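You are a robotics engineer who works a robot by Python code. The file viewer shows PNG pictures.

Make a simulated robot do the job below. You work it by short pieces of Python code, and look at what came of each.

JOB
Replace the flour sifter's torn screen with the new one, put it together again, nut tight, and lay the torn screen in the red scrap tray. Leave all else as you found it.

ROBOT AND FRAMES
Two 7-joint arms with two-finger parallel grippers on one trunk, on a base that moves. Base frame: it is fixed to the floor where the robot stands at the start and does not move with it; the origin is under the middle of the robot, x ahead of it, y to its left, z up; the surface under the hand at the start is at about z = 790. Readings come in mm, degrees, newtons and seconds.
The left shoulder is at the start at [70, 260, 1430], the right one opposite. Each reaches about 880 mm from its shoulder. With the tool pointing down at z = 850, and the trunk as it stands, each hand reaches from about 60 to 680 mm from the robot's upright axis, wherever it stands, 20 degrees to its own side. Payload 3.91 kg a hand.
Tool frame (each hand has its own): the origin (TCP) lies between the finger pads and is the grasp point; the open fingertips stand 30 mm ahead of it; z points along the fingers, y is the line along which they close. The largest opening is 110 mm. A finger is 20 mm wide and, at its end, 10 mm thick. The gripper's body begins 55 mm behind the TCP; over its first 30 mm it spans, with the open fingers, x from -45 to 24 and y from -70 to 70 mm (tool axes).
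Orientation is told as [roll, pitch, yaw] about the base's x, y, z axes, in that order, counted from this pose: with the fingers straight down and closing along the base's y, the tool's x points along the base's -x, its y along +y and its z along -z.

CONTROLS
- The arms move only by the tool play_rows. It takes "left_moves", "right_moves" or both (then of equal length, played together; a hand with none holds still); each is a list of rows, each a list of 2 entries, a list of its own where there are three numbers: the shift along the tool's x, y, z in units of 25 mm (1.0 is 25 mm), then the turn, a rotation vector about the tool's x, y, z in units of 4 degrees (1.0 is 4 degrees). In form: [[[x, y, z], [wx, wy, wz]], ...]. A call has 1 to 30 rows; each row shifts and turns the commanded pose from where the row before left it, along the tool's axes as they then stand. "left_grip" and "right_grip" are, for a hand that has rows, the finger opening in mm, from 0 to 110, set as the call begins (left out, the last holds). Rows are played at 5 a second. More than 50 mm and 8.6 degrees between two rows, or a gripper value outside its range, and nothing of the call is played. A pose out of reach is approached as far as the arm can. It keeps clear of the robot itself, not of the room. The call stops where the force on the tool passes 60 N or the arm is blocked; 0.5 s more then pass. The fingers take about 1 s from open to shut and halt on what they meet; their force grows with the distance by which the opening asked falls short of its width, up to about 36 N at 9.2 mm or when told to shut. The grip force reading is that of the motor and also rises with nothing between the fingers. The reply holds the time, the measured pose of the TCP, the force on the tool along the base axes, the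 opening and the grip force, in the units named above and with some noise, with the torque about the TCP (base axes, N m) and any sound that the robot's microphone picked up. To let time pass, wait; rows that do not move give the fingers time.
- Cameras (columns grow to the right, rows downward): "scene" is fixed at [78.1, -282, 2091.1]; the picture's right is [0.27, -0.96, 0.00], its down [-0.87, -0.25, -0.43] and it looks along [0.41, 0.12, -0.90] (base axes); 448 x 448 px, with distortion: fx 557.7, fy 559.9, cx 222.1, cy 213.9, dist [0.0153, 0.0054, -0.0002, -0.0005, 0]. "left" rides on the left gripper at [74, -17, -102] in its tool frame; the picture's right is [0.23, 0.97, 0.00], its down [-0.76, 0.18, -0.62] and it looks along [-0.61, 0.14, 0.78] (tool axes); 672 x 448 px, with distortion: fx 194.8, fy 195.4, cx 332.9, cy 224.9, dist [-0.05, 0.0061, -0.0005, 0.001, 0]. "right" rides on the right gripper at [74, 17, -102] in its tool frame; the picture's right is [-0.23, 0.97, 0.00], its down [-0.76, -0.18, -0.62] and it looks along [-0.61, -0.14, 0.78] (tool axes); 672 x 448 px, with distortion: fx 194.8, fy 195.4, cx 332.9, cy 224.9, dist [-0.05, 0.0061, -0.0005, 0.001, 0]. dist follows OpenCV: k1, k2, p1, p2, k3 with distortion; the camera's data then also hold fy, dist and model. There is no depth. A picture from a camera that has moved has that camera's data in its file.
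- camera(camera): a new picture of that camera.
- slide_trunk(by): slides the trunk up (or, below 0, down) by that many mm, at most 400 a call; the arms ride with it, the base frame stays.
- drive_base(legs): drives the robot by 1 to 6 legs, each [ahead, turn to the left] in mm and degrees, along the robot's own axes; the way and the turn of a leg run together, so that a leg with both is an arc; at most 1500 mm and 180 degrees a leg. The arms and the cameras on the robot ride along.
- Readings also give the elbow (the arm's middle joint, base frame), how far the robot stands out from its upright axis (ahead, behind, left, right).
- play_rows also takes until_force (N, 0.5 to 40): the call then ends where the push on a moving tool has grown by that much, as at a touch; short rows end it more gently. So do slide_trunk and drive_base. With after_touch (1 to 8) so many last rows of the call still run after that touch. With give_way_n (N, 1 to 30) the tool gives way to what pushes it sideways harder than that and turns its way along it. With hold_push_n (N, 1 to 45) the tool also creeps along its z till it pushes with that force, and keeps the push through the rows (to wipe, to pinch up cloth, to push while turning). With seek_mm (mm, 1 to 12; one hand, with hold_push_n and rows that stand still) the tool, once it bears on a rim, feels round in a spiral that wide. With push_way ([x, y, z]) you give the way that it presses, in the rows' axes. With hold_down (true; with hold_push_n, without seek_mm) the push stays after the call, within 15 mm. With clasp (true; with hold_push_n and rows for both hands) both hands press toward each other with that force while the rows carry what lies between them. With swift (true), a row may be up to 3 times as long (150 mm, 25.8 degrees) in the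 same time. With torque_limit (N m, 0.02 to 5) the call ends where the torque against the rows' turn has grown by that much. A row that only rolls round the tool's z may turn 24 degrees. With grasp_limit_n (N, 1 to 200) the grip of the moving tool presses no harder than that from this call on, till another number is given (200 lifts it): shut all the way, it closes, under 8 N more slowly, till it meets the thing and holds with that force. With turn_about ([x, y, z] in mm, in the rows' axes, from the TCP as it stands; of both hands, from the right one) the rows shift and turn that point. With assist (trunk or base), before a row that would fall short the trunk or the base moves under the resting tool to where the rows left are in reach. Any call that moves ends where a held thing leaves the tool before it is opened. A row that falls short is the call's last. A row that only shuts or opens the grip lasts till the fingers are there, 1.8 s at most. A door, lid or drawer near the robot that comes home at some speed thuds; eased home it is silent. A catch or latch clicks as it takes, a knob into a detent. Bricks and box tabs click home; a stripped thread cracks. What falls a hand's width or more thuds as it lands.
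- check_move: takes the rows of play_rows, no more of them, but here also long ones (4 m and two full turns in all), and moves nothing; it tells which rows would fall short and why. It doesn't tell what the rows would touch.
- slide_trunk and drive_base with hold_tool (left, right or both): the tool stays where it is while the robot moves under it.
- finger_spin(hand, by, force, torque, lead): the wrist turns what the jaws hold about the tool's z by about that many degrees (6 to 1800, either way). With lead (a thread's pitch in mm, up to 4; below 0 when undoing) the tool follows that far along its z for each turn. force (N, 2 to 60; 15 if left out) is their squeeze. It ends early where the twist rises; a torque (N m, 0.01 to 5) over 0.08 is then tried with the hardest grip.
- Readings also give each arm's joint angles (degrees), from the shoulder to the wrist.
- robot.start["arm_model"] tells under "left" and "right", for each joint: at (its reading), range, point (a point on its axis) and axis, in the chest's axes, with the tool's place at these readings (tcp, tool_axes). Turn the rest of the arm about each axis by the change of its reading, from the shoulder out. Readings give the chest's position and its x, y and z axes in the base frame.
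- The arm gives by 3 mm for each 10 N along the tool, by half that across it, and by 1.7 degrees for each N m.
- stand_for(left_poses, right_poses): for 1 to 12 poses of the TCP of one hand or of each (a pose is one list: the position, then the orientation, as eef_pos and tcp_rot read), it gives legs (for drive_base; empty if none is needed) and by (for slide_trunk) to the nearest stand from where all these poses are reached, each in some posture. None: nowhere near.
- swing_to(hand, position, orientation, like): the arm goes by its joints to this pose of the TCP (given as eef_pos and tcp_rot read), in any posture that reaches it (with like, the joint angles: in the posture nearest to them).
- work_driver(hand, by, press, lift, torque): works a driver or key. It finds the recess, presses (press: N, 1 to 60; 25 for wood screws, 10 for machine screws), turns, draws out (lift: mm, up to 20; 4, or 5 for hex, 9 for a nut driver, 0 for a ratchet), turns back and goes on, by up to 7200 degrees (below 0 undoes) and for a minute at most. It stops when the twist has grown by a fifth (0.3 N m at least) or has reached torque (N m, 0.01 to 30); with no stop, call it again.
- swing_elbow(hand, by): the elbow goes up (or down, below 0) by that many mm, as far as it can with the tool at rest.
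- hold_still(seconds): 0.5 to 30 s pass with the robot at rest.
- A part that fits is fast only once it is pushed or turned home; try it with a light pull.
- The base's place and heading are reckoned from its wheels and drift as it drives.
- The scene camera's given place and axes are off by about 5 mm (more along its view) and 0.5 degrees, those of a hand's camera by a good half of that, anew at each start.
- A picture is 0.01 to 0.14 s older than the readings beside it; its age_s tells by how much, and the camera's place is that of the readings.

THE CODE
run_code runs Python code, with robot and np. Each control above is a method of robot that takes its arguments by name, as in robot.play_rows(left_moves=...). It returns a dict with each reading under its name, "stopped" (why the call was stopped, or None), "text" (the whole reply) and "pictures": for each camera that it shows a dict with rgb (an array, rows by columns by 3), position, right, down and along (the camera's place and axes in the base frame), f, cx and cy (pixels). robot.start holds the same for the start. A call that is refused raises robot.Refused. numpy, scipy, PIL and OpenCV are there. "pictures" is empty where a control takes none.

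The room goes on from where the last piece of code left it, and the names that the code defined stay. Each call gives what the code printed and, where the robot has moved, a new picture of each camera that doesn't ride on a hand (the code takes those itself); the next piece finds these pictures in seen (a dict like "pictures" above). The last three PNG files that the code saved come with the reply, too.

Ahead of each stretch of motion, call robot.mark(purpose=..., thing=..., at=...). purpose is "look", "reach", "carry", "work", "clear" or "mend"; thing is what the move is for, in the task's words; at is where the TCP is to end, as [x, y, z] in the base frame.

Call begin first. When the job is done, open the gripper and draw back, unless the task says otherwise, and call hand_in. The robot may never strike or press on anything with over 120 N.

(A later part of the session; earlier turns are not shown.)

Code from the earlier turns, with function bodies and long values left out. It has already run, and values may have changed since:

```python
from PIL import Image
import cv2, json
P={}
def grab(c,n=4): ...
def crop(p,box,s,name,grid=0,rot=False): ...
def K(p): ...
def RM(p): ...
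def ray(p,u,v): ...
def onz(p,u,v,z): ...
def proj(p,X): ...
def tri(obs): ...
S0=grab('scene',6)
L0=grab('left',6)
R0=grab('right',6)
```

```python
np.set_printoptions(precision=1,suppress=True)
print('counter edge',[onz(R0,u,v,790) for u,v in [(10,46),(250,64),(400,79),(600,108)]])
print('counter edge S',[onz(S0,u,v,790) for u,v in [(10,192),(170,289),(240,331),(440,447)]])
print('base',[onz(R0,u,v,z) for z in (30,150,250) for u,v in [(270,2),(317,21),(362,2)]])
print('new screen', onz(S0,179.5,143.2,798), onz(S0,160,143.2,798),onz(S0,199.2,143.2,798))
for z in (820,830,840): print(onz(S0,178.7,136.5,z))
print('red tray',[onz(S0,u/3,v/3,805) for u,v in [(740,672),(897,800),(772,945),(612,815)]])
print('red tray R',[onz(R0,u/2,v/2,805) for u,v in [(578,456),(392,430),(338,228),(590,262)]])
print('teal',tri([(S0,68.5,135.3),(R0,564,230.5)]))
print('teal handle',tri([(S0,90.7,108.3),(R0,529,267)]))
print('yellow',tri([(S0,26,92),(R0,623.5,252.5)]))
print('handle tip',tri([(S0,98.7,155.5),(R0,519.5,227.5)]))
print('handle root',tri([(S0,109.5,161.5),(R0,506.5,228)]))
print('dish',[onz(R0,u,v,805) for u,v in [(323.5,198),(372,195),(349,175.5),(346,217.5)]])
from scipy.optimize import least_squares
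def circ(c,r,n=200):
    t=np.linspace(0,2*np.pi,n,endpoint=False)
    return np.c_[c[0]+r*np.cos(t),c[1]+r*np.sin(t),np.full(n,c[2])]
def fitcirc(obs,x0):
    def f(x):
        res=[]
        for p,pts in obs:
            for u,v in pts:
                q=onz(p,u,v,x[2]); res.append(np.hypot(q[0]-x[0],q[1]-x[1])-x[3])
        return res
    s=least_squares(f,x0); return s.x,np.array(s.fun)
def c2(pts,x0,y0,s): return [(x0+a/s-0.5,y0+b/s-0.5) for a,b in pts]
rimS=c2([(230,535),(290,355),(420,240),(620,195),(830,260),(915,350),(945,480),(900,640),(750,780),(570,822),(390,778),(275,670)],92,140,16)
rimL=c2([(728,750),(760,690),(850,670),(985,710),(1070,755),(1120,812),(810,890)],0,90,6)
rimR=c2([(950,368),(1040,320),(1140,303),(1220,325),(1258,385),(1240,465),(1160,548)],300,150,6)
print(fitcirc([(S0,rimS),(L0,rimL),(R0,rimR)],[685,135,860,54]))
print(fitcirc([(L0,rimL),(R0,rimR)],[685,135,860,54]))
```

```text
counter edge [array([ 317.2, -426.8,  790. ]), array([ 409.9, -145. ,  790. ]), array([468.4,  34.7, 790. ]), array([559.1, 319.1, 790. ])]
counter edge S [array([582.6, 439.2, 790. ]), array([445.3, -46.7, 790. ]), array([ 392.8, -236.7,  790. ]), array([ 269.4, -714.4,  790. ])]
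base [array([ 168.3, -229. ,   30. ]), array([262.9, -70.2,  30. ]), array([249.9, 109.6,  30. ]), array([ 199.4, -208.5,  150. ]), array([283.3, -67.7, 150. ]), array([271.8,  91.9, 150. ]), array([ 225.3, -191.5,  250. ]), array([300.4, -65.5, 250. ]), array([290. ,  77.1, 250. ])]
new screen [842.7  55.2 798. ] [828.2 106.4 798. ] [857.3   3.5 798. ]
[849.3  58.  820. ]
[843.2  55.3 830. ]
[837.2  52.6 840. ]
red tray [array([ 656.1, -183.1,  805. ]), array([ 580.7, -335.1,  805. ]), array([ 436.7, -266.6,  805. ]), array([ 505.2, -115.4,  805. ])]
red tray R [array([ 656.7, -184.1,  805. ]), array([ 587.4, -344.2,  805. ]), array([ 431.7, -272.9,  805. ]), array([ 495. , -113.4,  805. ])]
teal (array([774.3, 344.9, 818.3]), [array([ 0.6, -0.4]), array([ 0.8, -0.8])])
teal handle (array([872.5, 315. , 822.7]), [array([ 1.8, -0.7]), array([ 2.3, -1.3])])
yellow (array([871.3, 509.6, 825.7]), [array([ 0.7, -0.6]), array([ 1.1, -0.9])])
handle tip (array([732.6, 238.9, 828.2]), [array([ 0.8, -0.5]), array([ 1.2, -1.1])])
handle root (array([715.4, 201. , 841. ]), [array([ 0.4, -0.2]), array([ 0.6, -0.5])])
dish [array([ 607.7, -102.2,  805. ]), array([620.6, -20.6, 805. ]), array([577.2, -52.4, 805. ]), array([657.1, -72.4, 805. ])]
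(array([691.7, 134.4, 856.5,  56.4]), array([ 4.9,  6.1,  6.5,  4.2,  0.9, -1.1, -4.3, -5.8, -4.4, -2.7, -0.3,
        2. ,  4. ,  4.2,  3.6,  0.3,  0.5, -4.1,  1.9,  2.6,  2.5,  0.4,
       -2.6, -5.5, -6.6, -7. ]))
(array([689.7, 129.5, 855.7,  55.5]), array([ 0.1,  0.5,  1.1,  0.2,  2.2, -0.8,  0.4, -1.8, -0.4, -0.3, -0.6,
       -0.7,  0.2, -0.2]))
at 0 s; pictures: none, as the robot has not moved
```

```python
from scipy.spatial.transform import Rotation as Rot
AM=robot.start['arm_model']
R_DOWN=np.diag([-1.,1,-1])
def rpy2R(rpy): return Rot.from_euler('xyz',rpy,degrees=True).as_matrix()@R_DOWN
def R2rpy(R): return Rot.from_matrix(R@R_DOWN.T).as_euler('xyz',degrees=True)
def rod(a,t):
    a=np.array(a,float);a/=np.linalg.norm(a);Kx=np.array([[0,-a[2],a[1]],[a[2],0,-a[0]],[-a[1],a[0],0]])
    return np.eye(3)+np.sin(t)*Kx+(1-np.cos(t))*Kx@Kx
def fk(h,q,full=False):
    m=AM[h];R=np.eye(3);t=np.zeros(3);pts=[];ax=[]
    for i in range(7):
        p=np.array(m['point'][i]);pts.append(R@p+t);ax.append(R@np.array(m['axis'][i]))
        Ri=rod(m['axis'][i],np.radians(q[i]-m['at'][i]));ti=p-Ri@p
        t=R@ti+t;R=R@Ri
    X=R@np.array(m['tcp'])+t;Rt=R@np.array(m['tool_axes']).T
    return (X,Rt,np.array(pts),np.array(ax)) if full else (X,Rt)
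def ik(h,X,R,q0,iters=80):
    rg=np.array(AM[h]['range']);q=np.array(q0,float);mid=rg.mean(1);hw=(rg[:,1]-rg[:,0])/2
    for it in range(iters):
        x,r,pts,ax=fk(h,q,True)
        e=np.r_[(X-x)/300,Rot.from_matrix(R@r.T).as_rotvec()]
        J=np.r_[np.cross(ax,x-pts).T/300,ax.T]
        Jp=J.T@np.linalg.inv(J@J.T+1e-4*np.eye(6))
        s=(q-mid)/hw
        g=-0.25*s**7*(1 if it<iters-8 else 0)
        dq=Jp@e+(np.eye(7)-Jp@J)@g
        dq*=min(1,0.25/max(1e-9,np.abs(dq).max()))
        q=np.clip(q+np.degrees(dq),rg[:,0],rg[:,1])
    x,r,pts,ax=fk(h,q,True)
    return q,np.linalg.norm(x-X),np.degrees(np.linalg.norm(Rot.from_matrix(R@r.T).as_rotvec())),np.minimum(q-rg[:,0],rg[:,1]-q).min(),pts[3]
def Rz(d): return rod([0,0,1],np.radians(d))
def Rleft(az,tilt): return rpy2R([0,0,az])@rod([0,1,0],np.radians(tilt))
hd=np.array([np.cos(np.radians(72)),np.sin(np.radians(72)),0])
print(Rleft(72,55))
posesR={'nut':([690,130,908],-18),'nutup':([690,130,990],-18),'dish':([615,-62,835],-18),'peg':([711,-88,890],-18),'pegup':([711,-88,990],-18),'tray':([543,-228,850],-18),'new':([840,48,850],-18),'newup':([840,48,960],-18)}
for (bx,by,th,dz) in [(135,60,12,-250),(135,60,12,-200),(150,110,10,-200),(150,110,10,-150),(120,20,12,-280)]:
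    print('---',bx,by,th,dz)
    c=np.array([bx,by,1430+dz]);Rb=Rz(th)
    for k,(X,yaw) in posesR.items():
        q,e,er,m,el=ik('right',Rb.T@(np.array(X)-c),Rb.T@rpy2R([0,0,yaw]),AM['right']['at'])
        print(k,q,round(e,1),round(er,1),round(m),Rb@el+c)
    X=np.array([690,130,835])+100*hd
    q,e,er,m,el=ik('left',Rb.T@(X-c),Rb.T@Rleft(72,55),AM['left']['at'])
    print('L',q,round(e,1),round(er,1),round(m),Rb@el+c)
```

```text
[[-0.2 -1.  -0.3]
 [-0.5  0.3 -0.8]
 [ 0.8  0.  -0.6]]
--- 135 60 12 -250
nut [  41.4  -12.8  -23.8   89.     9.8 -115.    48.7] 56.5 17.0 0 [495.5 -31.7 924.3]
nutup [  50.8  -14.7  -21.6   91.9    9.5 -115.    49.2] 96.8 29.2 0 [528.1 -13.1 972.8]
dish [  18.3    2.8  -11.9  120.9    8.4 -115.    34.9] 78.4 23.7 0 [ 404.3 -161.5  830.5]
peg [  33.4    2.1   -2.3  106.3    3.9 -115.    28.2] 81.8 24.7 0 [ 488.8 -144.1  881.2]
pegup [  47.9    2.8   -2.8  112.9    4.1 -115.    28.5] 152.0 45.9 0 [ 555.7 -133.8  949.7]
tray [  17.9   52.8  -41.1  140.9   70.2 -115.    16.4] 100.5 30.3 0 [ 413.1 -442.7  954.2]
new [  53.4   -7.1  -12.3   52.8   19.2 -107.3   24.6] 0.0 0.0 8 [558.3 -61.5 981.2]
newup [  60.1   -7.    -9.3   60.3    8.9 -115.    33. ] 19.6 5.9 0 [ 579.7  -59.2 1020. ]
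L [  75.8   -7.7 -130.8    9.9  -51.2   88.8  172. ] 0.0 22.5 0 [ 512.2  330.5 1069.1]
--- 135 60 12 -200
nut [  37.1  -11.6  -25.3   85.7   11.5 -115.    47.4] 31.4 9.5 0 [478.2 -42.5 953.6]
nutup [  44.8  -13.5  -23.    90.5    9.6 -115.    49. ] 72.5 21.9 0 [508.1 -24.6 991.1]
dish [  12.7    2.3  -11.1  114.9    7.6 -115.    34.3] 40.7 12.3 0 [ 370.  -165.5  867.8]
peg [  28.     1.9   -2.1  102.1    4.1 -115.    27.9] 50.4 15.2 0 [ 460.5 -148.5  910.8]
pegup [  40.     2.4   -2.5  109.9    4.  -115.    28.4] 115.6 34.9 0 [ 521.4 -139.1  960.3]
tray [  -1.5   19.9    0.8  132.9   28.6 -115.     8.8] 67.1 20.2 0 [ 305.2 -301.8  873.6]
new [ 51.8  -8.1 -10.1  46.5  18.8 -99.2  24. ] 0.0 0.0 15 [ 551.1  -57.6 1023. ]
newup [  56.4   -6.8  -10.7   58.2   12.3 -115.    30.4] 1.0 0.3 0 [ 569.1  -62.3 1048. ]
L [  70.2   -5.7 -131.5   10.2  -25.9   86.3  172. ] 0.2 42.5 0 [ 499.5  341.3 1084.4]
--- 150 110 10 -200
nut [  33.5   -9.2  -23.7   94.1    9.1 -115.    45.5] 45.2 13.6 0 [476.7 -22.7 936.1]
nutup [  42.2  -11.1  -22.1   99.2    8.7 -115.    46.3] 91.2 27.5 0 [514.6  -4.6 976.1]
dish [  10.2    3.8   -6.8  118.4    7.9 -115.    27.9] 44.3 13.4 0 [ 363.3 -138.2  863.6]
peg [  26.3    3.4    1.2  105.3    3.8 -115.    22.6] 55.6 16.8 0 [ 460.2 -123.3  905.2]
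pegup [  38.9    4.8    0.3  113.6    3.9 -115.    23. ] 125.2 37.8 0 [ 526.7 -120.   956.3]
tray [  -3.2   18.    10.   132.    26.2 -115.    -0.7] 66.8 20.1 0 [ 295.8 -252.7  870.7]
new [  47.1   -5.3  -11.    56.5   18.4 -104.3   21.4] 0.0 0.0 11 [548.8 -42.9 996.3]
newup [  52.6   -4.9   -8.6   66.7    7.9 -115.    30.2] 15.3 4.6 0 [ 570.6  -43.  1025.6]
L [  70.9   -9.  -122.9    9.8  -55.3   79.   172. ] 0.0 17.9 0 [ 527.   353.9 1093.6]
--- 150 110 10 -150
nut [  29.9   -8.   -25.3   89.6   11.8 -115.    43.6] 18.3 5.5 0 [459.5 -33.  970.8]
nutup [  36.6   -9.9  -23.1   96.4    8.7 -115.    46. ] 63.0 19.0 0 [490.6 -16.  999.4]
dish [   6.4    3.9   -7.6  111.9   10.  -115.    26.3] 10.6 3.2 0 [ 339.4 -143.   908.1]
peg [  22.1    3.3    0.8  100.3    5.1 -115.    21.7] 25.1 7.6 0 [ 435.9 -126.6  941.7]
pegup [  31.9    4.     0.9  109.7    3.7 -115.    22.8] 88.7 26.8 0 [ 491.  -121.7  976. ]
tray [  -5.3    6.9   18.4  124.7   15.1 -115.    -2.7] 25.9 7.8 0 [ 268.6 -189.2  904.4]
new [ 46.   -6.3  -8.1  49.   15.5 -95.6  22.7] 0.0 0.0 17 [ 543.3  -38.5 1041.5]
newup [  49.5   -4.6  -10.2   63.3   12.1 -113.2   27. ] 0.0 0.0 2 [ 559.2  -45.6 1058.4]
L [  65.3   -7.4 -128.4   10.2  -26.5   79.6  172. ] 0.1 40.8 0 [ 511.2  363.7 1107.2]
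--- 120 20 12 -280
nut [  48.2  -16.7  -24.4   79.6   11.9 -115.    49.2] 50.1 15.1 0 [497.4 -42.4 932. ]
nutup [  57.4  -18.5  -21.6   80.8   11.2 -115.    49.7] 83.7 25.2 0 [522.9 -26.5 982.9]
dish [  25.1   -0.2  -15.6  118.1    8.  -115.    39.4] 91.9 27.7 0 [ 424.1 -171.8  820.2]
peg [  39.3   -0.5   -5.8  102.1    4.2 -115.    32.2] 87.6 26.4 0 [ 499.  -159.1  876.9]
pegup [  53.6   -0.8   -5.4  106.4    4.1 -115.    32.5] 148.9 44.9 0 [ 556.4 -145.   950.2]
tray [  38.2   52.7  -58.7  143.6   73.2 -115.    26.5] 126.0 38.0 0 [ 465.3 -464.2  963.2]
new [  62.1  -11.5  -11.5   39.6   21.9 -103.1   24.1] 0.0 0.0 11 [ 558.7  -69.3 1003.9]
newup [  69.   -10.6  -12.4   46.1   17.8 -115.    28.2] 4.5 1.3 0 [ 575.8  -71.7 1045.4]
L [  78.3   -4.3 -134.7   10.   -42.4   94.6  172. ] 0.1 30.2 0 [ 500.2  315.  1052.8]
at 0 s; pictures: none, as the robot has not moved
```

```python
def ejac(h,q,X,R):
    x,r,pts,ax=fk(h,q,True)
    e=np.r_[(X-x)/300,Rot.from_matrix(R@r.T).as_rotvec()]
    J=np.r_[np.cross(ax,x-pts).T/300,ax.T]
    return e,J,pts
def newton(h,q,X,R,n=40):
    q=np.array(q,float)
    for i in range(n):
        e,J,pts=ejac(h,q,X,R)
        if np.abs(e).max()<1e-4: return q,True
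        dq=J.T@np.linalg.solve(J@J.T+1e-5*np.eye(6),e)
        dq*=min(1,0.3/np.abs(dq).max()); q+=np.degrees(dq)
    return q,False
def manifold(h,X,R,q0,steps=45,st=6):
    rg=np.array(AM[h]['range'])
    q,ok=newton(h,q0,X,R)
    if not ok: return []
    out=[]
    for sg in (1,-1):
        qq=q.copy();prev=None;seg=[]
        for i in range(steps):
            e,J,pts=ejac(h,qq,X,R);n=np.linalg.svd(J)[2][-1]
            if prev is None:
                n=n*np.sign(n[2])*sg
            elif n@prev<0:n=-n
            prev=n
            w=(qq+180)%360-180
            seg.append((np.minimum(w-rg[:,0],rg[:,1]-w).min(),w,pts[3]))
            qq,ok=newton(h,qq+st*n,X,R,6)
        out=seg[::-1]+out if sg==-1 else seg
    return out
def report(h,X,R,c,Rb,name,q0=None):
    o=manifold(h,Rb.T@(np.array(X,float)-c),Rb.T@R,AM[h]['at'] if q0 is None else q0)
    if not o: print(name,'unreach');return
    b=max(o,key=lambda a:a[0]); ok=[(Rb@a[2]+c)[2] for a in o if a[0]>2]
    print(name,round(b[0]),b[1].round(),(Rb@b[2]+c).round(),'elbow z',(round(min(ok)),round(max(ok))) if ok else None)
for (bx,by,th,dz) in [(135,60,12,-150),(150,110,10,-150),(150,110,10,-80),(170,160,5,-80)]:
    print('---',bx,by,th,dz)
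    c=np.array([bx,by,1430+dz]);Rb=Rz(th)
    for k,(X,yaw) in posesR.items(): report('right',X,rpy2R([0,0,yaw]),c,Rb,k)
    X=np.array([690,130,835])+100*hd
    report('left',X,Rleft(72,55),c,Rb,'L72')
    report('left',X,rpy2R([0,0,-108])@rod([0,1,0],np.radians(-55)),c,Rb,'L-108',[72,46,-97,86,-68,-10,20])
```

```text
--- 135 60 12 -150
nut -2 [  33.  -13.  -21.   82.    2. -117.   53.] [455. -41. 987.] elbow z None
nutup -13 [  38.  -15.  -19.   88.    1. -128.   53.] [ 478.  -25. 1013.] elbow z None
dish -2 [   9.   -1.   -7.  109.    1. -117.   36.] [ 341. -155.  911.] elbow z None
peg -6 [  24.   -0.    1.   97.   -1. -121.   30.] [ 435. -142.  947.] elbow z None
pegup -22 [  32.   -1.    2.  104.   -2. -137.   30.] [ 480. -130.  976.] elbow z None
tray -7 [  -3.   -1.   22.  125.   -0. -122.    9.] [ 269. -181.  901.] elbow z None
new 20 [ 60.  -3. -10.  23. -41. -80.  78.] [ 586.  -86. 1116.] elbow z (1070, 1169)
newup 15 [ 66.  -4.   8.  28. -69. -99. 100.] [ 602.  -82. 1154.] elbow z (1080, 1235)
L72 unreach
L-108 unreach
--- 150 110 10 -150
nut -5 [  29.  -11.  -19.   90.    1. -120.   49.] [450. -20. 969.] elbow z None
nutup -17 [  35.  -13.  -18.   95.    0. -132.   50.] [478.  -2. 995.] elbow z None
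dish -3 [   6.    0.   -2.  112.    1. -118.   29.] [ 333. -122.  907.] elbow z None
peg -7 [  22.    1.    5.  100.   -2. -122.   25.] [ 434. -113.  941.] elbow z None
pegup -23 [  31.    3.    2.  107.    2. -138.   23.] [ 483. -117.  970.] elbow z None
tray -7 [  -2.   -0.   28.  125.    1. -122.   -1.] [ 278. -143.  901.] elbow z None
new 24 [ 58.   1. -10.  27. -59. -80.  92.] [ 596.  -75. 1105.] elbow z (1039, 1174)
newup 2 [  49.   -6.   -6.   64.    2. -113.   34.] [ 557.  -42. 1057.] elbow z None
L72 20 [  68.   -3. -127.   22.  -19.   74. -140.] [ 518.  395. 1120.] elbow z (1073, 1123)
L-108 19 [  68.   -3. -128.   22.  -19.   73.   40.] [ 518.  396. 1121.] elbow z (1072, 1123)
--- 150 110 10 -80
nut 6 [  25.  -10.  -20.   82.    1. -109.   49.] [ 433.  -30. 1026.] elbow z (1026, 1045)
nutup -7 [  29.  -11.  -19.   91.    1. -122.   49.] [ 453.  -18. 1042.] elbow z None
dish 10 [   3.    0.   -2.  102.    0. -105.   29.] [ 315. -125.  974.] elbow z (974, 1000)
peg 5 [  18.    1.    4.   92.   -1. -110.   25.] [ 412. -118. 1001.] elbow z (1001, 1011)
pegup -12 [  24.    1.    5.  103.   -2. -127.   25.] [ 446. -111. 1018.] elbow z None
tray 6 [  -5.   -3.   29.  115.   -0. -109.   -0.] [ 256. -131.  970.] elbow z (970, 995)
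new 21 [ 53.  -2. -10.  23. -27. -74.  62.] [ 576.  -60. 1147.] elbow z (1123, 1199)
newup 19 [ 56.  -2.   4.  36. -65. -95.  92.] [ 589.  -66. 1166.] elbow z (1112, 1274)
L72 unreach
L-108 unreach
--- 170 160 5 -80
nut 4 [  22.   -9.  -20.   87.   -1. -111.   46.] [ 423.   -8. 1017.] elbow z (1017, 1026)
nutup -9 [  27.  -11.  -20.   95.   -1. -124.   46.] [ 446.    5. 1033.] elbow z None
dish 10 [   2.   -0.    0.  103.   -1. -105.   24.] [309. -88. 973.] elbow z (973, 999)
peg 4 [  18.    2.    3.   92.    2. -111.   18.] [ 410.  -94. 1000.] elbow z (1000, 1011)
pegup -12 [  24.    2.    3.  103.    1. -127.   18.] [ 446.  -94. 1018.] elbow z None
tray 6 [  -3.   -2.   32.  112.   -2. -109.   -7.] [272. -93. 971.] elbow z (971, 993)
new 22 [ 53.  -1. -14.  25. -39. -73.  70.] [ 579.  -50. 1145.] elbow z (1106, 1201)
newup 15 [  54.   -4.    8.   40.  -68. -100.   89.] [ 582.  -41. 1152.] elbow z (1102, 1288)
L72 19 [  60.   -2. -128.   21.   -7.   67. -133.] [ 535.  418. 1144.] elbow z (1110, 1144)
L-108 19 [  60.   -1. -128.   21.   -7.   67.   47.] [ 536.  419. 1144.] elbow z (1111, 1144)
at 0 s; pictures: none, as the robot has not moved
```

```python
def report(h,X,R,c,Rb,name,seeds):
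    s=name+': '
    for q0 in seeds:
        o=manifold(h,Rb.T@(np.array(X,float)-c),Rb.T@R,q0,steps=35,st=7)
        if not o: s+=' unreach |';continue
        b=max(o,key=lambda a:a[0]); ok=[(Rb@a[2]+c)[2] for a in o if a[0]>2]
        s+=f"{round(b[0])} {b[1].round()} el{(Rb@b[2]+c).round()} z{(round(min(ok)),round(max(ok))) if ok else None} | "
    print(s)
qup=[90,40,97,70,-55,30,128]
print(fk('right',qup,True)[:3])
qup2=[72.1,46.3,97.5,86.1,-68.7,10.8,128]
print(fk('right',qup2,True)[:3])
```

```text
(array([ 139.1, -870.3,  147.8]), array([[-0.2, -0.7, -0.7],
       [ 0.9,  0. , -0.4],
       [ 0.3, -0.7,  0.6]]), array([[  69.8, -188. ,    0.1],
       [  69.9, -260.4,    0.1],
       [ 156.8, -333.3,   -0. ],
       [ 339.9, -527.3,   -3.8],
       [ 290.7, -754.7,  -29.2],
       [ 270.6, -802.1,   28.8],
       [ 232.5, -821.9,   63.3]]))
(array([ 124.1, -814.6,  189.6]), array([[ 0.1, -1. , -0.2],
       [ 1. ,  0.2, -0.2],
       [ 0.2, -0.1,  1. ]]), array([[  69.8, -188. ,    0.1],
       [  69.9, -260.4,    0. ],
       [ 144.4, -342.4,  -24.1],
       [ 296.1, -555.2,  -77.4],
       [ 161.2, -746.1,  -65.4],
       [ 157.7, -773.2,    7.2],
       [ 147.9, -785.2,   60. ]]))
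at 0 s; pictures: none, as the robot has not moved
```

```python
qup=[72.1,46.3,-97.5,86.1,-68.7,-10.8,128]
print(fk('right',qup,True)[:2])
for (bx,by,th,dz) in [(135,60,12,-250),(150,110,10,-200),(150,110,5,-250),(150,110,5,-300)]:
    print('---',bx,by,th,dz)
    c=np.array([bx,by,1430+dz]);Rb=Rz(th)
    for k,(X,yaw) in posesR.items(): report('right',X,rpy2R([0,0,yaw]),c,Rb,k,[qup])
    X=np.array([690,130,835])+100*hd
    report('left',X,Rleft(72,50),c,Rb,'L72',[[68,-3,-127,42,-19,74,-140]])
```

```text
(array([ 507.1, -377.9, -446.1]), array([[-1., -0., -0.],
       [-0.,  1.,  0.],
       [ 0.,  0., -1.]]))
--- 135 60 12 -250
nut: 18 [ 110.   -2. -129.   84.  -52.   23. -153.] el[ 604.  -68. 1288.] z(1208, 1322) | 
nutup: 18 [ 118.   -1. -126.   85.  -56.   31. -154.] el[ 585.  -79. 1343.] z(1277, 1381) | 
dish: 17 [ 102.   27. -128.  117.  -56.   -5. -155.] el[ 626. -255. 1233.] z(1145, 1273) | 
peg: 4 [ 114.   25. -140.  102.  -48.   13. -168.] el[ 611. -251. 1299.] z(1288, 1310) | 
pegup: 5 [ 127.   25. -141.  105.  -50.   24. -167.] el[ 576. -257. 1372.] z(1350, 1383) | 
tray: 5 [  90.   63. -108.  137.  -78.  -13. -167.] el[ 521. -454. 1171.] z(1161, 1250) | 
new: 14 [  89.   -6. -130.   24.  -70.   36.  157.] el[ 609.  -40. 1151.] z(1118, 1185) | 
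newup: 10 [ 102.   -3. -131.   36.  -74.   41.  161.] el[ 612.  -58. 1238.] z(1223, 1259) | 
L72: 24 [  83.    4. -123.   40.  -35.   67. -147.] el[ 515.  408. 1116.] z(1017, 1126) | 
--- 150 110 10 -200
nut: 17 [ 104.    3. -128.   90.  -53.   14. -155.] el[ 630.  -64. 1301.] z(1210, 1341) | 
nutup: 19 [ 115.    3. -128.   94.  -52.   22. -152.] el[ 611.  -70. 1371.] z(1295, 1408) | 
dish: 11 [  98.   29. -136.  117.  -49.  -11. -161.] el[ 629. -236. 1258.] z(1149, 1282) | 
peg: 3 [ 108.  -20.  141.  103.   44.    8. -140.] el[ 591.   37. 1319.] z(1319, 1329) | 
pegup: 3 [ 122.  -20.  142.  108.   44.   18. -143.] el[ 559.   31. 1403.] z(1403, 1403) | 
tray: -5 [ 51.  68. -68. 130. -88. -20. 177.] el[ 460. -444. 1132.] zNone | 
new: 15 [  85.    2. -117.   34.  -69.   19.  155.] el[ 632.  -54. 1180.] z(1154, 1218) | 
newup: 9 [  97.    6. -118.   47.  -75.   24.  161.] el[ 638.  -80. 1265.] z(1252, 1305) | 
L72: 26 [  78.    4. -119.   43.  -34.   58. -146.] el[ 535.  443. 1133.] z(1117, 1149) | 
--- 150 110 5 -250
nut: 16 [ 110.   -4. -129.   86.  -51.   23. -156.] el[ 595.  -61. 1293.] z(1210, 1327) | 
nutup: 18 [ 121.   -4. -129.   88.  -49.   32. -154.] el[ 569.  -65. 1357.] z(1280, 1387) | 
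dish: 12 [ 104.   24. -133.  117.  -51.   -3. -160.] el[ 602. -244. 1249.] z(1146, 1274) | 
peg: 1 [ 115.   20. -144.  100.  -43.   16. -171.] el[ 589. -227. 1310.] zNone | 
pegup: 1 [ 128.   20. -144.  103.  -45.   27. -171.] el[ 552. -229. 1383.] zNone | 
tray: -5 [ 101.  -15.  123.  132.   60.  -11. -177.] el[ 602.  -37. 1237.] zNone | 
new: 13 [  89.  -10. -133.   25.  -67.   38.  156.] el[ 602.  -26. 1153.] z(1118, 1184) | 
newup: 12 [ 102.   -7. -132.   35.  -72.   42.  158.] el[ 603.  -41. 1238.] z(1206, 1259) | 
L72: 31 [  84.   18. -116.   63.  -32.   50. -139.] el[ 553.  495. 1126.] z(1077, 1162) | 
--- 150 110 5 -300
nut: 17 [ 118.   -4. -130.   88.  -48.   29. -153.] el[ 578.  -61. 1287.] z(1208, 1317) | 
nutup: 17 [ 126.   -3. -127.   87.  -52.   38. -155.] el[ 553.  -69. 1336.] z(1275, 1369) | 
dish: 14 [ 111.   25. -130.  120.  -54.    2. -158.] el[ 590. -253. 1237.] z(1146, 1276) | 
peg: 1 [ 122.   19. -146.  103.  -41.   21. -170.] el[ 571. -223. 1303.] zNone | 
pegup: 1 [ 134.  -22.  146.  102.   47.   33. -139.] el[ 503.    8. 1361.] zNone | 
tray: -2 [  94.   63.  -99.  136.  -85.   -3. -174.] el[ 468. -448. 1140.] zNone | 
new: 13 [  96.   -7. -132.   34.  -69.   38.  159.] el[ 608.  -42. 1149.] z(1094, 1166) | 
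newup: 9 [ 106.   -9. -138.   33.  -75.   51.  155.] el[ 595.  -30. 1213.] z(1186, 1236) | 
L72: 34 [  88.   20. -113.   69.  -35.   49. -136.] el[ 551.  510. 1108.] z(1037, 1153) |
at 0 s; pictures: none, as the robot has not moved
```

```python
def best(h,X,R,c,Rb,q0,steps=10,st=7):
    o=manifold(h,Rb.T@(np.array(X,float)-c),Rb.T@R,q0,steps=steps,st=st)
    if not o: return (-99,None,None)
    return max(o,key=lambda a:a[0])
U=np.array([0.951,-0.308]);V=np.array([0.308,0.951])
pr={'nutup':([690,130,970],-18),'low':([690,130,850],-18),'pegup':([711,-88,960],-18),'tray':([543,-228,870],-18),'new':([840,48,850],-18),'newup':([840,48,940],-18)}
for v in (100,170,240):
  for th in (-5,5,15):
    for dz in (0,-50,-100):
        b=115*U+v*V;c=np.array([b[0],b[1],1430+dz]);Rb=Rz(th)
        ms=[round(best('right',X,rpy2R([0,0,yaw]),c,Rb,[25,-10,-20,82,1,-109,49],6)[0]) for k,(X,yaw) in pr.items()]
        X=np.array([690,130,835])+98*hd
        ml=[round(best('left',X,Rleft(72,t),c,Rb,[68,-3,-127,42,-19,74,-140],8)[0]) for t in (45,55)]
        print(v,th,dz,b,ms,ml)
```

```text
100 -5 0 [140.2  59.7] [-2, -99, 14, 18, -99, -99] [-99, -99]
100 -5 -50 [140.2  59.7] [-4, -99, 6, 9, -99, -99] [23, -99]
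100 -5 -100 [140.2  59.7] [-4, -3, -1, 0, -99, -99] [24, 26]
100 5 0 [140.2  59.7] [6, 5, 10, 18, -99, -99] [-99, -99]
100 5 -50 [140.2  59.7] [6, 7, 1, 8, -99, -99] [-99, -99]
100 5 -100 [140.2  59.7] [0, 6, -7, -1, -99, 11] [18, -99]
100 15 0 [140.2  59.7] [10, 16, 6, 18, -99, 21] [-99, -99]
100 15 -50 [140.2  59.7] [2, 14, -3, 8, -99, 20] [-99, -99]
100 15 -100 [140.2  59.7] [-6, 14, -11, -1, 21, 13] [-99, -99]
170 -5 0 [161.7 126.2] [4, 5, 11, 18, -99, -99] [19, -99]
170 -5 -50 [161.7 126.2] [5, 6, 3, 9, -99, -99] [26, 28]
170 -5 -100 [161.7 126.2] [-1, 4, -5, -1, -99, 5] [28, 30]
170 5 0 [161.7 126.2] [9, 14, 7, 18, -99, 17] [-99, -99]
170 5 -50 [161.7 126.2] [1, 13, -2, 8, -99, 17] [10, -99]
170 5 -100 [161.7 126.2] [-6, 13, -10, -1, 17, 14] [24, 24]
170 15 0 [161.7 126.2] [5, 20, 4, 18, 21, 24] [-99, -99]
170 15 -50 [161.7 126.2] [-3, 18, -5, 8, 26, 14] [-99, -99]
170 15 -100 [161.7 126.2] [-11, 9, -13, -1, 22, 6] [-99, -99]
240 -5 0 [183.3 192.8] [9, 13, 9, 18, -99, 10] [27, -99]
240 -5 -50 [183.3 192.8] [1, 11, 0, 9, -99, 13] [29, 30]
240 -5 -100 [183.3 192.8] [-7, 12, -8, -1, 12, 12] [32, 32]
240 5 0 [183.3 192.8] [5, 19, 5, 18, -99, 22] [-99, -99]
240 5 -50 [183.3 192.8] [-3, 17, -3, 8, 23, 16] [18, -99]
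240 5 -100 [183.3 192.8] [-12, 8, -12, -1, 21, 7] [25, 25]
240 15 0 [183.3 192.8] [2, 22, 3, 18, 31, 18] [-99, -99]
240 15 -50 [183.3 192.8] [-7, 14, -6, 8, 26, 9] [-99, -99]
240 15 -100 [183.3 192.8] [-15, 5, -15, -1, 16, 1] [3, -99]
at 0 s; pictures: none, as the robot has not moved
```

```python
def uv(X): return np.array([X[:2]@U,X[:2]@V,X[2]]).round()
print('wall',[uv(onz(L0,u/2,v/2,0)) for u,v in [(1290,20),(1110,170),(920,365)]])
print('counter corner',uv(onz(S0,82,33,790)),uv(onz(S0,0,113,790)))
print('card',uv(onz(S0,252,211,790)),uv(onz(S0,400.5,298,790)), uv(tri([(S0,448,191),(R0,12,401)])[0]))
print(robot.stand_for(left_poses=[list(np.array([690,130,835])+98*hd)+list(R2rpy(Rleft(72,45)))],right_poses=[X+[0,0,72] for k,(X,y) in pr.items()]))
def fm(b): return '--' if b[1] is None else f'{b[0]:.0f}/{b[1][3]:.0f}'
for v in (180,220):
  for th in (-2,3):
    for dz in (-20,-50,-110):
        b=118*U+v*V;c=np.array([b[0],b[1],1430+dz]);Rb=Rz(th)
        ms=[fm(best('right',X,rpy2R([0,0,72]),c,Rb,[25,-10,-20,82,1,-109,-41],6)) for k,(X,yaw) in pr.items()]
        X=np.array([690,130,840])+98*hd
        ml=[fm(best('left',X,Rleft(72,t),c,Rb,[68,-3,-127,42,-19,74,-140],8)) for t in (45,)]
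        print(v,th,dz,b,ms,ml)
```

```text
wall [array([-538., 1423.,    0.]), array([-230., 1387.,    0.]), array([ 351., 1421.,    0.])]
counter corner [943. 790. 790.] [588. 793. 790.]
card [725.  40. 790.] [ 728. -382.  790.] [ 854. -344. 1063.]
{'stopped': None, 'text': 'legs: [[0.0, 45.0], [318.2, 0.0], [0.0, -45.0]]\nby: -300.0', 'legs': [[0.0, 45.0], [318.2, 0.0], [0.0, -45.0]], 'by': -300.0, 'pictures': {}}
180 -2 -20 [167.7 134.8] ['8/75', '10/49', '6/85', '14/103', '--', '--'] ['24/31']
180 -2 -50 [167.7 134.8] ['4/79', '9/57', '1/89', '8/108', '--', '10/16'] ['27/44']
180 -2 -110 [167.7 134.8] ['-5/85', '8/70', '-9/95', '-3/116', '--', '10/37'] ['29/60']
180 3 -20 [167.7 134.8] ['6/81', '13/58', '4/91', '14/106', '--', '16/30'] ['--']
180 3 -50 [167.7 134.8] ['1/85', '12/65', '-1/94', '8/111', '--', '16/39'] ['23/28']
180 3 -110 [167.7 134.8] ['-8/90', '11/77', '-11/100', '-3/119', '16/30', '13/51'] ['27/51']
220 -2 -20 [180.  172.9] ['6/83', '13/60', '4/89', '14/102', '--', '15/27'] ['26/35']
220 -2 -50 [180.  172.9] ['1/86', '12/66', '-1/92', '8/107', '--', '14/37'] ['28/47']
220 -2 -110 [180.  172.9] ['-9/92', '11/79', '-10/98', '-3/116', '15/27', '12/49'] ['31/62']
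220 3 -20 [180.  172.9] ['3/88', '16/67', '3/94', '14/105', '--', '19/44'] ['14/16']
220 3 -50 [180.  172.9] ['-2/92', '15/75', '-2/97', '8/110', '19/22', '18/50'] ['24/34']
220 3 -110 [180.  172.9] ['-11/97', '8/84', '-12/103', '-3/119', '19/44', '8/63'] ['29/54']
at 0 s; pictures: scene
```

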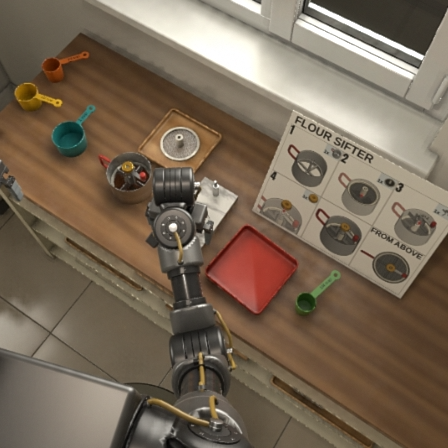

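```python
def endp(legs):
    x=y=t=0
    for s,a in legs:
        a=np.radians(a)
        if abs(a)<1e-6: x+=s*np.cos(t);y+=s*np.sin(t)
        else: x+=s/a*(np.sin(t+a)-np.sin(t));y+=s/a*(np.cos(t)-np.cos(t+a))
        t+=a
    return np.array([x,y,np.degrees(t)])
s=least_squares(lambda p:endp([[45,p[0]],[p[1],0],[45,-p[0]]])[:2]-[179,173],[50,170])
legs=[[45,float(s.x[0])],[float(s.x[1]),0],[45,-float(s.x[0])]];print(legs,endp(legs))
robot.mark(purpose='reach',thing='flour sifter',at=[697,109,962])
r=robot.drive_base(legs=legs);print(r['text'])
if not r['stopped']:
    r=robot.slide_trunk(by=-30);print(r['text'])
ST=r
L1=grab('left');R1=grab('right')
crop(R1,(0,0,672,448),2,'a.png',50);crop(L1,(0,0,672,448),2,'b.png',50)
```

```text
[[45, 52.972599771000354], [168.19219398775817, 0], [45, -52.972599771000354]] [179. 173.   0.]
time_s: 6.4
left_eef_pos: [686.4, 546.6, 983.6]
left_tcp_rot: [0.0, -0.1, -1.0]
left_ft_force: [0.0, -0.2, -0.5]
left_torque: [-0.02, 0.02, 0.01]
left_grip_width: 110.3
left_grasp_force: 0.1
left_joint angles: [72.0, 46.3, -97.3, 86.0, -68.7, -10.9, 128.5]
left_elbow: [521.0, 684.8, 1338.0]
right_eef_pos: [688.4, 105.3, 993.4]
right_tcp_rot: [0.1, 0.1, -1.0]
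right_ft_force: [0.2, 0.7, 0.1]
right_torque: [0.0, 0.0, -0.01]
right_grip_width: 110.1
right_grasp_force: 0.1
right_joint angles: [24.0, -8.2, -25.9, 85.9, 9.8, -111.2, 17.7]
right_elbow: [413.0, -18.0, 1102.1]
trunk travel left (down, up): [-940.0, 0.0]
robot x, y, heading: [175.1, 177.5, -1.0]
stands out: [575.0, 284.0, 587.0, 324.0]
chest position: [170.4, 179.6, 1428.9]
chest axes: [[0.9999, -0.0171, 0.0002], [0.0171, 0.9999, -0.0007], [-0.0002, 0.0007, 1.0]]
time_s: 7.5
left_eef_pos: [684.2, 547.3, 953.0]
left_tcp_rot: [0.0, -0.1, -0.9]
left_ft_force: [-0.1, -0.1, 0.0]
left_torque: [0.01, -0.04, 0.01]
left_grip_width: 110.3
left_grasp_force: 0.1
left_joint angles: [71.8, 46.4, -97.1, 86.1, -68.7, -11.0, 128.4]
left_elbow: [518.7, 686.1, 1309.5]
right_eef_pos: [687.6, 105.1, 963.9]
right_tcp_rot: [0.1, 0.1, -0.9]
right_ft_force: [0.3, 0.7, -0.9]
right_torque: [-0.04, 0.0, 0.0]
right_grip_width: 110.1
right_grasp_force: 0.2
right_joint angles: [24.0, -8.2, -25.8, 85.8, 9.4, -111.1, 17.9]
right_elbow: [417.8, -16.3, 1071.0]
trunk travel left (down, up): [-910.0, 30.0]
robot x, y, heading: [175.2, 177.5, -0.9]
stands out: [575.0, 284.0, 586.0, 324.0]
chest position: [171.9, 177.3, 1401.5]
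chest axes: [[0.9999, -0.0164, 0.0005], [0.0164, 0.9999, -0.0001], [-0.0005, 0.0001, 1.0]]
at 8 s; pictures: scene, a.png, b.png
```

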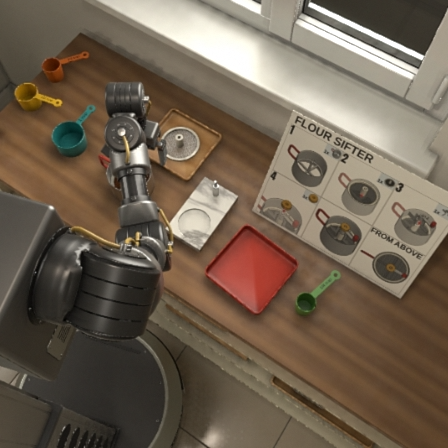

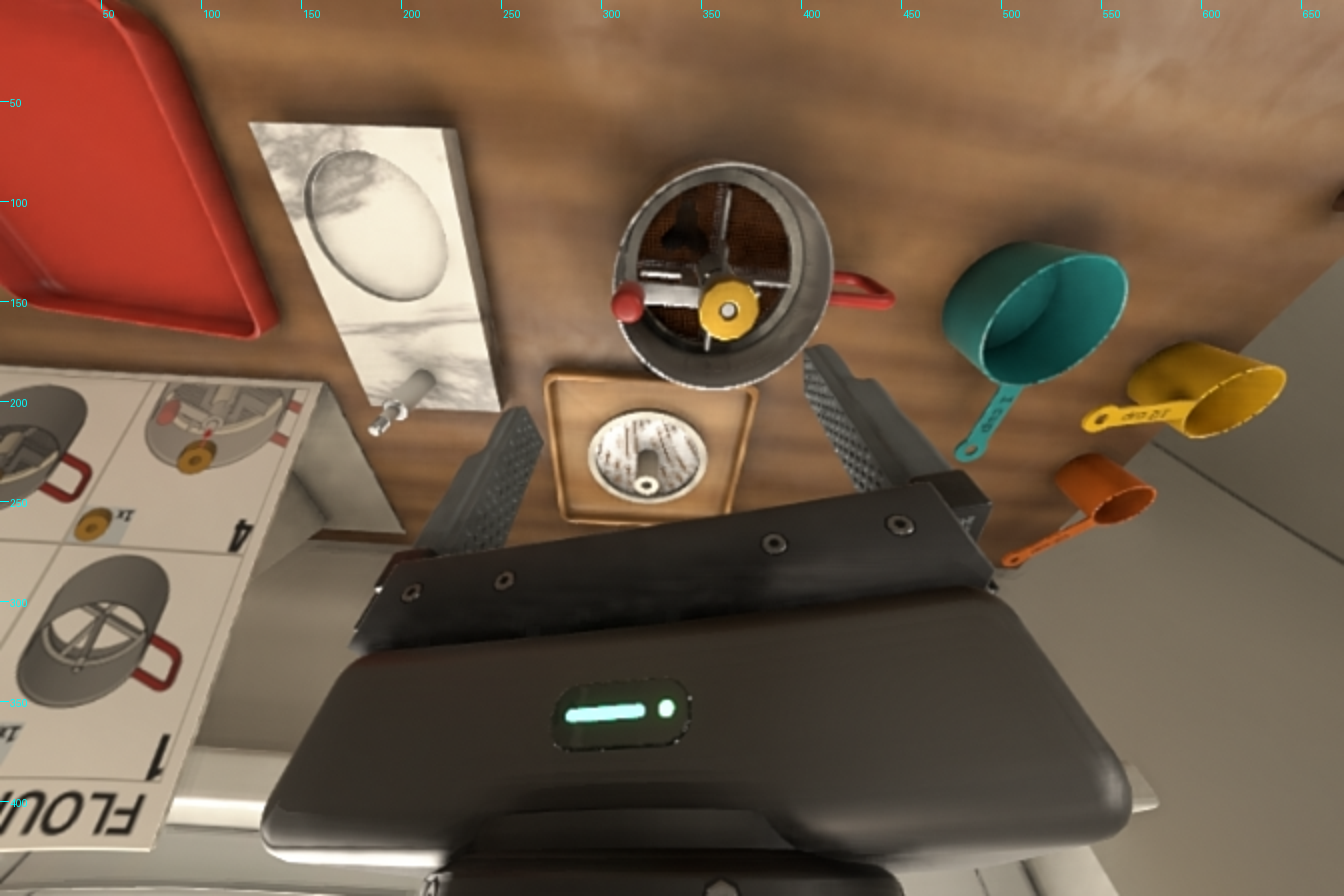

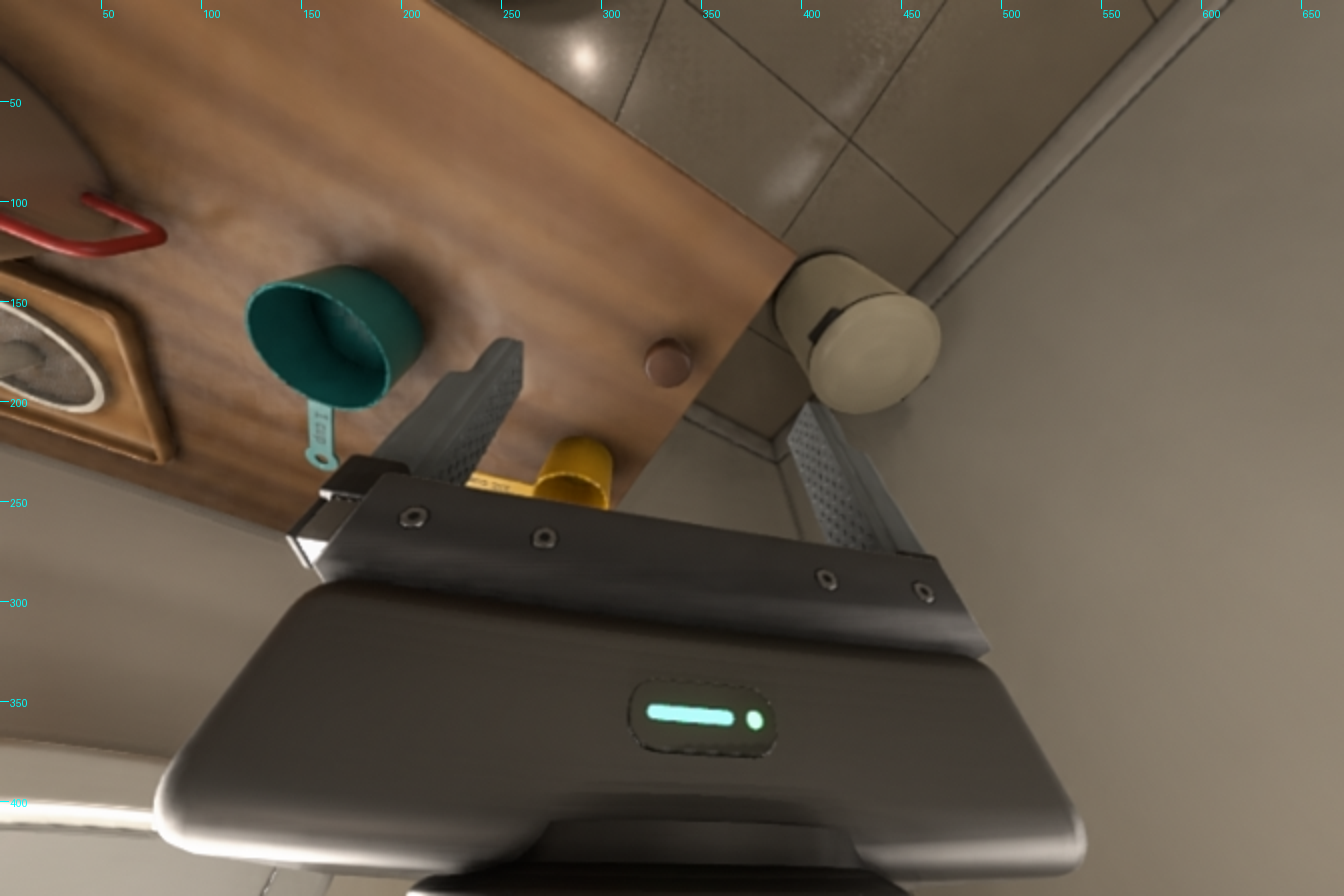

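```python
S1=grab('scene',6)
crop(R1,(295,70,455,200),9,'a.png',10)
crop(L1,(0,70,230,240),6,'b.png',10)
crop(R1,(115,50,385,270),5,'c.png',10)
print({k:v for k,v in R1.items() if k!='rgb'})
```

```text
{'position': array([ 615.6,  122.4, 1065.1]), 'right': array([0.2, 1. , 0. ]), 'down': array([ 0.8, -0.2,  0.6]), 'along': array([ 0.6, -0.2, -0.8]), 'f': 194.8, 'cx': 332.9, 'cy': 224.9, 'fy': 195.4, 'dist': array([-0.1,  0. , -0. ,  0. ,  0. ]), 'model': 'radial', 'age_s': 0.044}
at 8 s; pictures: a.png, b.png, c.png
```

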